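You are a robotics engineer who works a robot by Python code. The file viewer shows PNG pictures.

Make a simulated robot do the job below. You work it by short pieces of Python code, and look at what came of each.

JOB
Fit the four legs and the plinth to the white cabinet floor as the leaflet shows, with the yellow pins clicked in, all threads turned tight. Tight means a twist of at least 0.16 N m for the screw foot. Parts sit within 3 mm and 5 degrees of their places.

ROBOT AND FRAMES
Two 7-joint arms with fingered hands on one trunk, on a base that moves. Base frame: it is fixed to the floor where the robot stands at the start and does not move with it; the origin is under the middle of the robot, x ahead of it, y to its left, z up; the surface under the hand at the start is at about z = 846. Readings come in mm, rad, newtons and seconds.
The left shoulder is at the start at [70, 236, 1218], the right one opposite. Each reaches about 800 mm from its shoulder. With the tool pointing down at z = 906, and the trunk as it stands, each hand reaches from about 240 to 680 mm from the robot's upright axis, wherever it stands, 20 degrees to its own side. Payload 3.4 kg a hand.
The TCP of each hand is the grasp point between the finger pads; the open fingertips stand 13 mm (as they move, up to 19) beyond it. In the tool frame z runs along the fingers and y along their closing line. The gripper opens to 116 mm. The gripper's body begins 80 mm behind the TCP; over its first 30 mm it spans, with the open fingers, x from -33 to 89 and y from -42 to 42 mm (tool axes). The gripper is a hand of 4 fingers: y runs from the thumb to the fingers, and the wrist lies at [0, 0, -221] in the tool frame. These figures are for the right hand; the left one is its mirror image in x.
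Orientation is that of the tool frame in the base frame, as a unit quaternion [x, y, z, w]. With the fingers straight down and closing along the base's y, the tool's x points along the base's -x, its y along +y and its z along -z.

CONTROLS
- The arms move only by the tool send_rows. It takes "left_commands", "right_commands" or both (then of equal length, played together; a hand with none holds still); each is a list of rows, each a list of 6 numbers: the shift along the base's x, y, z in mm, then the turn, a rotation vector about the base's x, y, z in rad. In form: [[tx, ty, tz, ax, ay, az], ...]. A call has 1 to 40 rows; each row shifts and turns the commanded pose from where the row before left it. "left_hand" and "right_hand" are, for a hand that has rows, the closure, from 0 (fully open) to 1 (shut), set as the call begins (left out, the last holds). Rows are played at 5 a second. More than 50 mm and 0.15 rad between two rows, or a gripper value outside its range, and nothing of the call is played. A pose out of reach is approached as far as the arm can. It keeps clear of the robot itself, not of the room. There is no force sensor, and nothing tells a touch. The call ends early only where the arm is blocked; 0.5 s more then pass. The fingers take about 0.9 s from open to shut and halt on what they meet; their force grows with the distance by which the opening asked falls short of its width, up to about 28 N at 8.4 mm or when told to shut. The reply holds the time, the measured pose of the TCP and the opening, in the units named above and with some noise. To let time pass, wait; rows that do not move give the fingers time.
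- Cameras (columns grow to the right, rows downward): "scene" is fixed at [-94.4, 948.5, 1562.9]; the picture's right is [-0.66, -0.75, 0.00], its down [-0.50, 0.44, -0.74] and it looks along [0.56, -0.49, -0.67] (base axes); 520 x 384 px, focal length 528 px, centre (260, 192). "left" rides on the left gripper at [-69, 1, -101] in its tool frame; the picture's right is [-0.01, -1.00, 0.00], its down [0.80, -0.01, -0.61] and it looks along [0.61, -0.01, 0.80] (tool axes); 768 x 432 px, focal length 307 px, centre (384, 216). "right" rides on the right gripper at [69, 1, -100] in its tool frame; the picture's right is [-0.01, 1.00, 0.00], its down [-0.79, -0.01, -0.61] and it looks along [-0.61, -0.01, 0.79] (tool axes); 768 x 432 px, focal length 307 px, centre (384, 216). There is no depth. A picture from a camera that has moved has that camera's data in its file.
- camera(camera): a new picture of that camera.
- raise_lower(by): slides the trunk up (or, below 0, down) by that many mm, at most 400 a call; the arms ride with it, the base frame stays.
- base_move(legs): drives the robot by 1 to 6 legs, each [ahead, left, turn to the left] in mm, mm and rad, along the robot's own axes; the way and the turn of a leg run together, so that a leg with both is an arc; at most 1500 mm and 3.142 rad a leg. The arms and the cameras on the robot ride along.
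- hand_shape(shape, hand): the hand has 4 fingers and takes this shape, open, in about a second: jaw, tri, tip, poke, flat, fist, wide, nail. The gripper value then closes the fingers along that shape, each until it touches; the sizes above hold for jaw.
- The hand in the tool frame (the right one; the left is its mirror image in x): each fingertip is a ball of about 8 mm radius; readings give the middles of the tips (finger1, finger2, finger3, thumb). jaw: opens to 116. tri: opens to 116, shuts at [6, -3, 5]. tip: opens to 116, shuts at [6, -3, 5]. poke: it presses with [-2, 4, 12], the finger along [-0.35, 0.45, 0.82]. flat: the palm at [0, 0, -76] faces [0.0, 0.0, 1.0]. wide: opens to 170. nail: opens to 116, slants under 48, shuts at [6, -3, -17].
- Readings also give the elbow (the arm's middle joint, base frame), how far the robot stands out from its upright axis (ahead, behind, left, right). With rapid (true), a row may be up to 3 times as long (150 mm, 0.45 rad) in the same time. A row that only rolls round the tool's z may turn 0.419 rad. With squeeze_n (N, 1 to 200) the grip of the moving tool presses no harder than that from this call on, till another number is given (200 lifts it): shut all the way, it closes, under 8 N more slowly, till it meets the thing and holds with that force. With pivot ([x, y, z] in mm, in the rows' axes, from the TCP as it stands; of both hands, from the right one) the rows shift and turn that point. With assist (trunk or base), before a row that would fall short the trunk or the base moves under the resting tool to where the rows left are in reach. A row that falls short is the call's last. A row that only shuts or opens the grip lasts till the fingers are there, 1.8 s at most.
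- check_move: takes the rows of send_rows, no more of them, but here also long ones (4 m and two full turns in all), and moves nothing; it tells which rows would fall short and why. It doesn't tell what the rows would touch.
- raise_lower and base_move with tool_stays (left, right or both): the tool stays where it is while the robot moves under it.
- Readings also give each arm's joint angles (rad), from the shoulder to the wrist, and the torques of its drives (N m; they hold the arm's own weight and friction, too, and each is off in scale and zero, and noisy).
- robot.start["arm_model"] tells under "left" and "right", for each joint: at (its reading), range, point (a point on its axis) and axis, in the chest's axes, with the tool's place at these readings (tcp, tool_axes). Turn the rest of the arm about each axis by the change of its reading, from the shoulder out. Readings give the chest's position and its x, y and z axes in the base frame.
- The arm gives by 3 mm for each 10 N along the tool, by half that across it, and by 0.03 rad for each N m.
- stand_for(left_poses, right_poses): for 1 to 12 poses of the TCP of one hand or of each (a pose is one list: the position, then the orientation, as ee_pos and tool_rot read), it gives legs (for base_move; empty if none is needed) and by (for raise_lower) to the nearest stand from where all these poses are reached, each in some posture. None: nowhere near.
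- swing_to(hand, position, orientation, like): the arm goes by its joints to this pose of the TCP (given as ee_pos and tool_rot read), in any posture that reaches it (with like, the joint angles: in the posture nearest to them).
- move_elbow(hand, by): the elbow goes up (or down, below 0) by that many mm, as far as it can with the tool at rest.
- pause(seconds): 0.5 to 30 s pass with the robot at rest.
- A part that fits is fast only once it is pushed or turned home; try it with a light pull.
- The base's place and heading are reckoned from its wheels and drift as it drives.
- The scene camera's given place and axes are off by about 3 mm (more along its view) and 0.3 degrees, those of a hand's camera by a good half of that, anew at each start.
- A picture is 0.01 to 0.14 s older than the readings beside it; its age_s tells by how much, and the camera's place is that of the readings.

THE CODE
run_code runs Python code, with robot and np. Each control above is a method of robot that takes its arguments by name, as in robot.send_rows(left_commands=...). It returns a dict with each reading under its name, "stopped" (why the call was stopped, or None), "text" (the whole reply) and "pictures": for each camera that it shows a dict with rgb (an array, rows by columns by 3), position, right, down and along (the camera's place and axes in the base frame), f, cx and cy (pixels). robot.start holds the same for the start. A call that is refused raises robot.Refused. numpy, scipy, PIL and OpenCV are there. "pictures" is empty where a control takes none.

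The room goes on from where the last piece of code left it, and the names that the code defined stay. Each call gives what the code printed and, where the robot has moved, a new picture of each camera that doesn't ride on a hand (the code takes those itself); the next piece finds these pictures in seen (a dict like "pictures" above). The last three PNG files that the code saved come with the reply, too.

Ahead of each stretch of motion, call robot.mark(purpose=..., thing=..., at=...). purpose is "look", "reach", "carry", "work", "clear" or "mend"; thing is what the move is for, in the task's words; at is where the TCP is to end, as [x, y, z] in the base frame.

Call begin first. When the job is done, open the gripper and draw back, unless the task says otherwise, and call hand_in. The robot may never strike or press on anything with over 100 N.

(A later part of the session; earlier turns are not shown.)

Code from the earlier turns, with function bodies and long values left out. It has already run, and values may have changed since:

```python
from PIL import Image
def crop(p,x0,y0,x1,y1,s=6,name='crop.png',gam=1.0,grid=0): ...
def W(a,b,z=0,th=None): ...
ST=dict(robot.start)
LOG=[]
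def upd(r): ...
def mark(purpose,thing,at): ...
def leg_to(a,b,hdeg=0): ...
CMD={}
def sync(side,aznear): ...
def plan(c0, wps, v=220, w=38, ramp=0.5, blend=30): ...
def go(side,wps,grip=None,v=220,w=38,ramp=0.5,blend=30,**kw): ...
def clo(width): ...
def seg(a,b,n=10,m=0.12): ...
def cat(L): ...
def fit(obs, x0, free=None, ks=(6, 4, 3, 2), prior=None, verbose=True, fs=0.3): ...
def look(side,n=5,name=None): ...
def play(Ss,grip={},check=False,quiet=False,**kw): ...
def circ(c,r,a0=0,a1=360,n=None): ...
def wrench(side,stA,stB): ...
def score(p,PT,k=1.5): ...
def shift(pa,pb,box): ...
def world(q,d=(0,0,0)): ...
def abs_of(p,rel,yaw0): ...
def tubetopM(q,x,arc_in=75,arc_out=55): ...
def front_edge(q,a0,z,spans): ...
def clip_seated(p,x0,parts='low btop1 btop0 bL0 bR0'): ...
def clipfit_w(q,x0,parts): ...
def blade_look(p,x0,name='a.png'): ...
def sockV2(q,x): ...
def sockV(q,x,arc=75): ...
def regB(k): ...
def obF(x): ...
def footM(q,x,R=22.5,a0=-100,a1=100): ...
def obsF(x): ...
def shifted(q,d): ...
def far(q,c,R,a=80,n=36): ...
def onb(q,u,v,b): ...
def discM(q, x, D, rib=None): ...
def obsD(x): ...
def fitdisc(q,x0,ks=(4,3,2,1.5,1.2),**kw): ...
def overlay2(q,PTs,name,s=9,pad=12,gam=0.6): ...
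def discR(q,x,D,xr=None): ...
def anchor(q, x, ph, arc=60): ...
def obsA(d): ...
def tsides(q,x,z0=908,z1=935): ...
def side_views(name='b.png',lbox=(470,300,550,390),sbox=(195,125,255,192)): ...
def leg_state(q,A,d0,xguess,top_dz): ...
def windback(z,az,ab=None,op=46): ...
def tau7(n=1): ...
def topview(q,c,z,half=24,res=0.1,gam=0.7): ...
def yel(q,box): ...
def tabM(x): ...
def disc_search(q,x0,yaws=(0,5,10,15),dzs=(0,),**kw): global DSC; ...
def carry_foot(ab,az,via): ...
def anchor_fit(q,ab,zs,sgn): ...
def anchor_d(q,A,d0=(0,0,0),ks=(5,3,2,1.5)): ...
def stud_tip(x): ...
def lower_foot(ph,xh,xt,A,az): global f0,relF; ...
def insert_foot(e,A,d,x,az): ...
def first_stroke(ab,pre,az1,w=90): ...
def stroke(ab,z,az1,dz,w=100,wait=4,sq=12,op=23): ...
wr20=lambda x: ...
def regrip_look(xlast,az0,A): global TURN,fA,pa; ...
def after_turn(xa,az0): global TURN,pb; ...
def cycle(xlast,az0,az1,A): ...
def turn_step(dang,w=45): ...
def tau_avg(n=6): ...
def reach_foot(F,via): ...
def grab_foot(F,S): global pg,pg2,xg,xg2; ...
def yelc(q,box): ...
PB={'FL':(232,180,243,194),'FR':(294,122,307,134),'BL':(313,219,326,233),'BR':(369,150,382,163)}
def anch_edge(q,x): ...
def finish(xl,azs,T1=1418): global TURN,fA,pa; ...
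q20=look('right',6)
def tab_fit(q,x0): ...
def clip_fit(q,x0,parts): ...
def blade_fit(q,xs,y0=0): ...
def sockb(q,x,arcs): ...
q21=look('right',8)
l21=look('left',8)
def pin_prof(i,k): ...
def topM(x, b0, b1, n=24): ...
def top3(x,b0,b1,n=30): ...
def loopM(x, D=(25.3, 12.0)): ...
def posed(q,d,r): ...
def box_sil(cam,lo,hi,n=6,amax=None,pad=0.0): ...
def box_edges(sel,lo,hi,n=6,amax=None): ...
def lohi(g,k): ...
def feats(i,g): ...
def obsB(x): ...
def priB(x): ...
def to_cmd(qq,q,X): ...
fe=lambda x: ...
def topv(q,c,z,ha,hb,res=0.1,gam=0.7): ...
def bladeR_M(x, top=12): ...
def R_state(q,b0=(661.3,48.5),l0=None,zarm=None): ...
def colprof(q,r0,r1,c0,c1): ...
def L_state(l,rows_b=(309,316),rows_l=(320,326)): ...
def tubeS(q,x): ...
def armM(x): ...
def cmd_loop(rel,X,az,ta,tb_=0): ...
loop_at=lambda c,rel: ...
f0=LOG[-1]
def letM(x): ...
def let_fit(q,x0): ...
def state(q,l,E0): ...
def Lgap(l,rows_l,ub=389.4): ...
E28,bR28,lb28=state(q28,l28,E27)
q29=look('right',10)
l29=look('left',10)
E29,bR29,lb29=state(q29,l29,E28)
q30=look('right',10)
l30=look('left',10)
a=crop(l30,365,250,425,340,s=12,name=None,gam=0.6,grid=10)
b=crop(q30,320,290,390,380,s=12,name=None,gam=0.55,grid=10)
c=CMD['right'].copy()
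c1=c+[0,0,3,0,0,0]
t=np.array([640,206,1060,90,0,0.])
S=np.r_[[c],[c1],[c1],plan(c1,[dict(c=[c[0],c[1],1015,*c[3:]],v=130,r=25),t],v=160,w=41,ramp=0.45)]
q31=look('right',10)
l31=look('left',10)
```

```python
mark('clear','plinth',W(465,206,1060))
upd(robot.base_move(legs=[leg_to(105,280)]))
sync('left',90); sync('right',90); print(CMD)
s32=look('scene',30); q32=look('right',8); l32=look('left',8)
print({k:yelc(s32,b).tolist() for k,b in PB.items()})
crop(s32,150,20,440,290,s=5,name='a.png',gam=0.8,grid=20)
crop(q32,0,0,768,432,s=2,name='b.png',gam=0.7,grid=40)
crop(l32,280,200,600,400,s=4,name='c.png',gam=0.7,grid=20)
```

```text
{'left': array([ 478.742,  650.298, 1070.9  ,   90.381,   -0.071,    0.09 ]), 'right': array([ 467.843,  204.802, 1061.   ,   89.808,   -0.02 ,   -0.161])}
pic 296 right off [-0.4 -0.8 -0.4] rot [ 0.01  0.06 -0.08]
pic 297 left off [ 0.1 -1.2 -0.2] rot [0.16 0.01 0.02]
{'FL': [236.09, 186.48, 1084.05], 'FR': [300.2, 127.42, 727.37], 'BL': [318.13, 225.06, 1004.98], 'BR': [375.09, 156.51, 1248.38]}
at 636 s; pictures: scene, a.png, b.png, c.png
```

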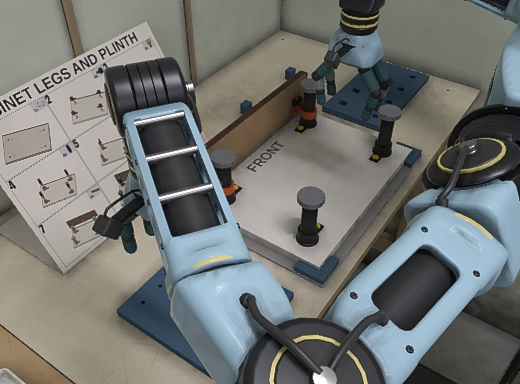

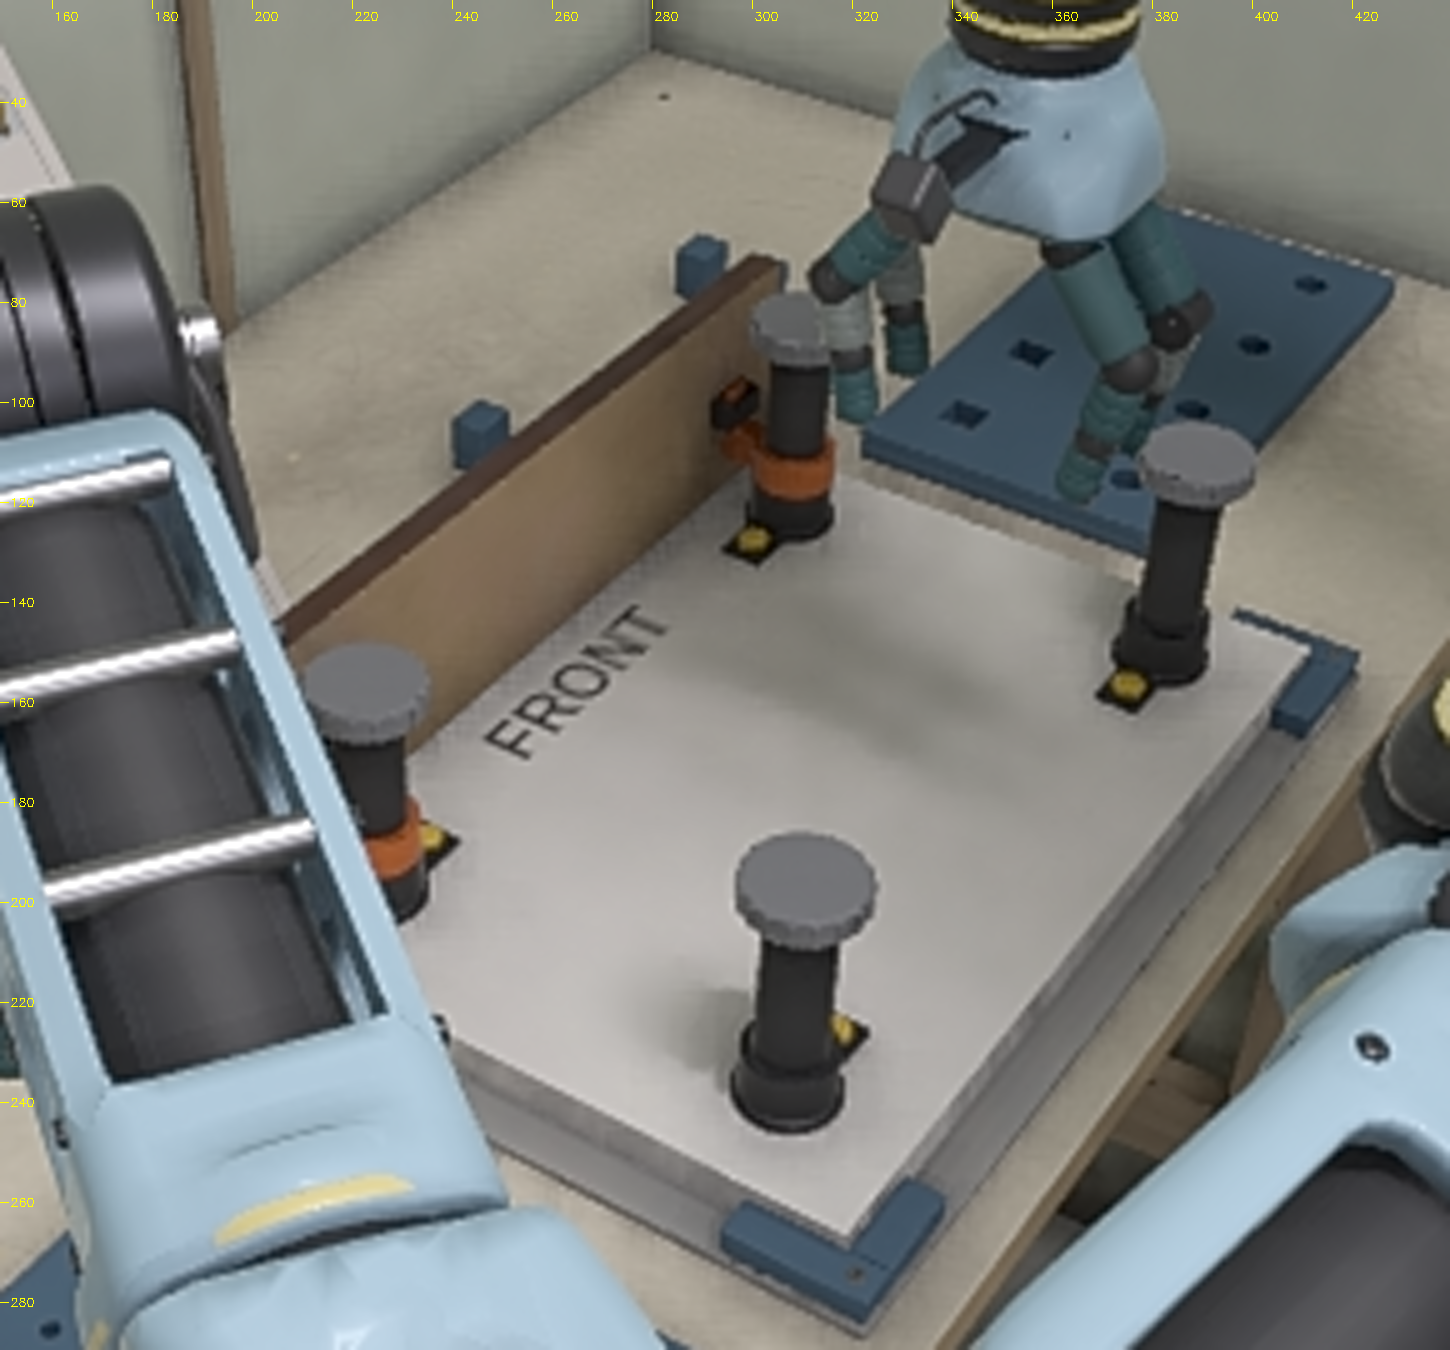

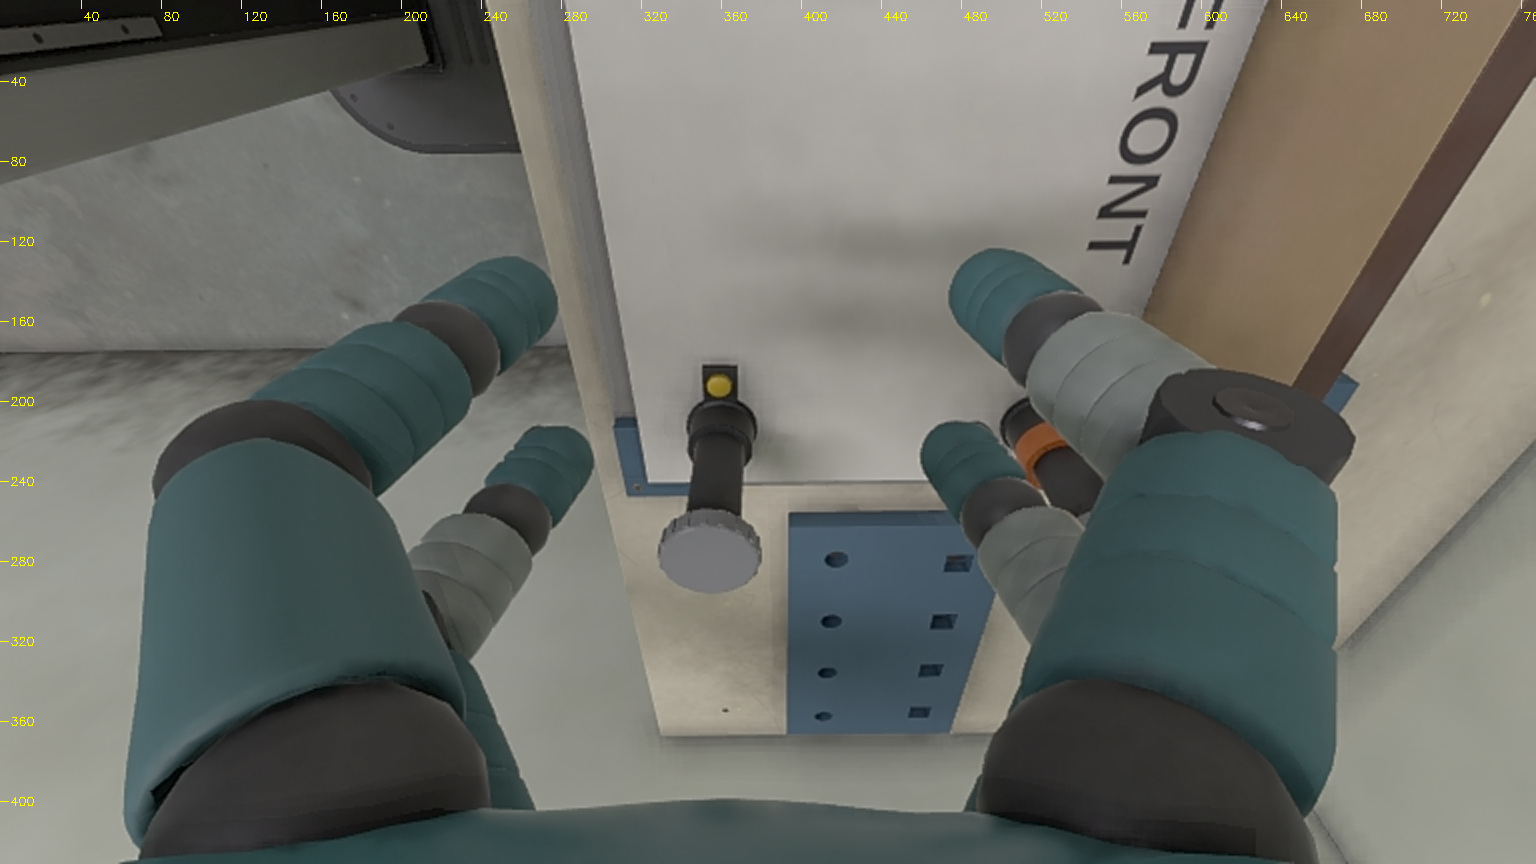

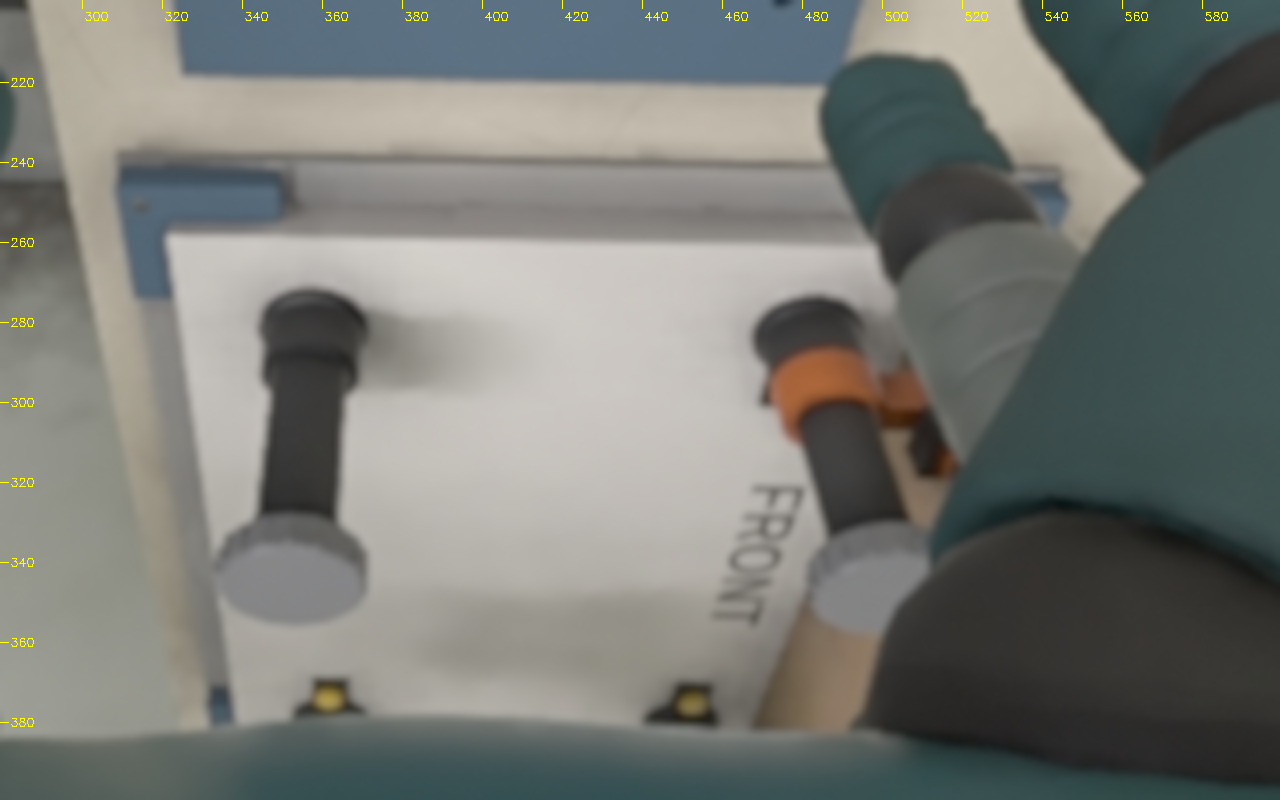

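```python
def leg_check(q,ab,nm,r=23.4):
    def M(x):
        v=q['position']-np.r_[x[:2],869.5]; a=np.degrees(np.arctan2(v[1],v[0]))
        return cat([circ(np.r_[x[:2],869.5],21.1,a-80,a-35,10),circ(np.r_[x[:2],869.5],21.1,a+35,a+80,10),circ(np.r_[x[2:4],x[4]-1.5],r,a+95,a+265,30),circ(np.r_[x[2:4],x[4]-11.5],r,a-50,a+50,16)])
    x=fit(lambda x:[(q,M(x))],[*ab,*ab,971.5],ks=(5,3,2,1.5),verbose=False); print(nm,'foot - socket',np.round(x[2:4]-x[:2],1),'top',round(x[4],1),'score',round(score(q,M(x)),2)); return x
xs=leg_check(world(q31),(626.5,51.5),'FR'); leg_check(world(q32),(443,48),'BR'); leg_check(world(l32),(444,359),'BL')
leg_check(world(l21),(627,361),'FL')
q=world(q31)
def plM(x): return cat([seg([x[0]+x[1]*(b0-206)/1000+x[2]*(z-867)/100+da,b0,z],[x[0]+x[1]*(b1-206)/1000+x[2]*(z-867)/100+da,b1,z],16,0) for (b0,b1,z,da) in ((255,100,867,0),(250,20,967,0),(250,20,967,16))]+[seg([x[0]+x[2],x[3],967],[x[0]+x[2]+16,x[3],967],8)])
xp=fit(lambda x:[(q,plM(x))],[665.5,0,0,6.5],ks=(5,3,2,1.5)); print('inner face - FR socket',xp[0]-xs[0],'right end - FR socket',xp[3]-xs[1])
xc=clip_fit(q,[xs[0],xs[1],905.4,0],'armL armR')
crop(q31,340,180,430,310,s=9,name='a.png',gam=0.6,grid=10)
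```

```text
FR foot - socket [-0.4 -1.4] top 971.7 score 0.98
BR foot - socket [-0.3 -2.8] top 970.8 score 1.0
BL foot - socket [-1.1 -9.9] top 967.0 score 0.88
FL foot - socket [ -0.9 -10.5] top 966.7 score 0.97
fit [664.22   7.85   0.12   6.61] n 56 med 0.177 in 0.95 sd [0.08 0.94 0.12 0.17]
inner face - FR socket 38.99114174667454 right end - FR socket -44.69155056551658
fit [121108.61     50.92    905.4       0.83] n 0 med nan in nan sd None
at 636 s; pictures: a.png
```

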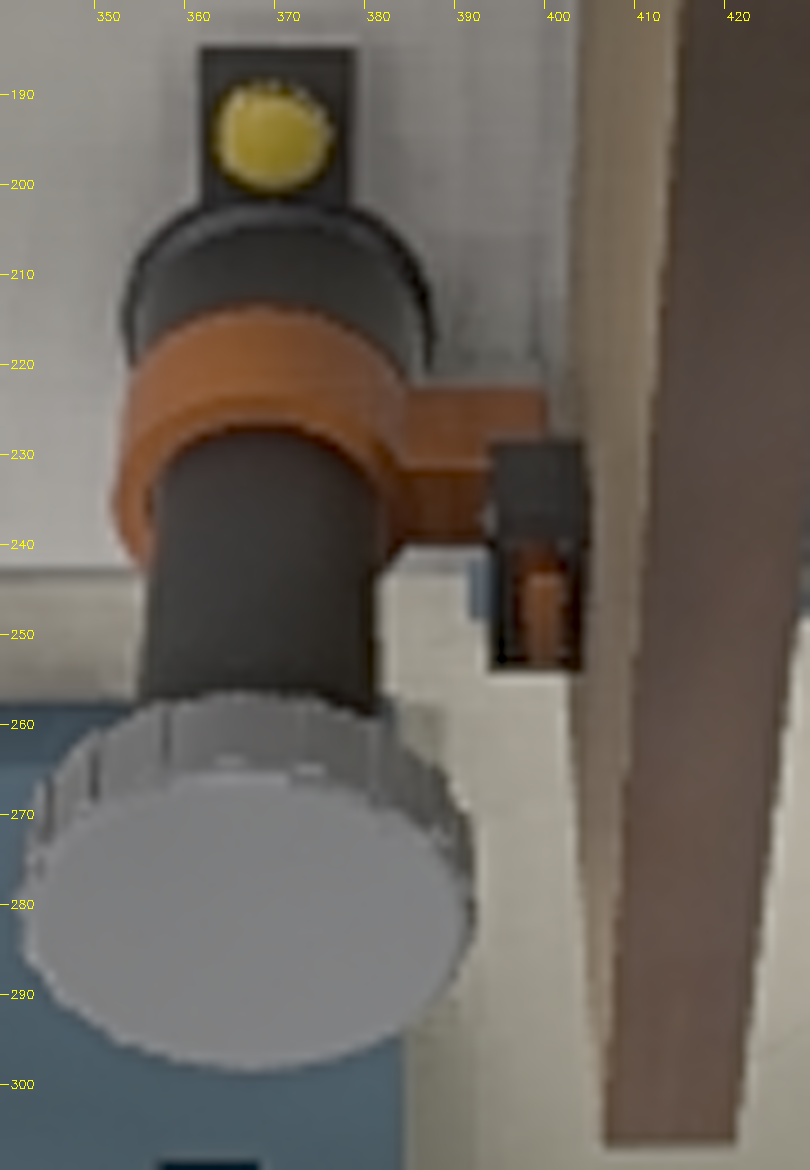

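```python
for q,ab,nm in ((q20,(442,48),'BR'),(q21,(625.5,51.5),'FR')):
    xd=disc_search(q,[ab[0],ab[1],971.5-q['off'][2],80,0,0]); xs=fit(lambda x:[(q,sockb(q,x,[(120,170),(15,55)]))],[*ab,889.5-q['off'][2]],free=[0,1],ks=(5,3,2,1.5),verbose=False)
    print(nm,'foot - socket',np.round(xd[:2]-xs[:2],2),'top',round(xd[2]+q['off'][2],1))
s=s32
for nm,ab,arcs in (('BL',(442,358.5),(-90,90)),('BR',(442,48.5),(-90,90)),('FL',(627,358),None),('FR',(626.5,48),(-90,20))):
    v=s['position']-np.r_[ab,900]; a=np.degrees(np.arctan2(v[1],v[0]))
    M=lambda x:cat([circ([x[0],x[1],969.9],23.4,a+100,a+260,30),circ([x[0],x[1],960],23.4,a-70,a+70,20)])
    xd=fit(lambda x:[(s,M(x))],ab,ks=(4,3,2,1.5),verbose=False)
    xs=None if arcs is None else fit(lambda x:[(s,circ([x[0],x[1],868],21.1,a-80,a+80,30))],ab,ks=(4,3,2,1.5),verbose=False)
    print(nm,'foot - nominal',np.round(xd-ab,1),'socket - nominal',None if xs is None else np.round(xs-ab,1))
print(ST['left_grip_width'],ST['right_grip_width'])
```

```text
disc [441.97  50.08 975.66  92.39   0.79   0.67] score 0.83
BR foot - socket [ 0.12 -0.4 ] top 971.1
disc [625.9   51.34 971.51  89.88  -0.06   2.09] score 0.74
FR foot - socket [ 0.4  -0.13] top 971.6
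BL foot - nominal [-4.6  3. ] socket - nominal [-5.5  4.6]
BR foot - nominal [-5.3  2.4] socket - nominal [-6.5  5.2]
FL foot - nominal [-4.   3.6] socket - nominal None
FR foot - nominal [-4.8  1.8] socket - nominal [-5.7  5.4]
89.7 69.2
at 636 s; pictures: none, as the robot has not moved
```

Request:
hand_in()

```text
Handed in.
```

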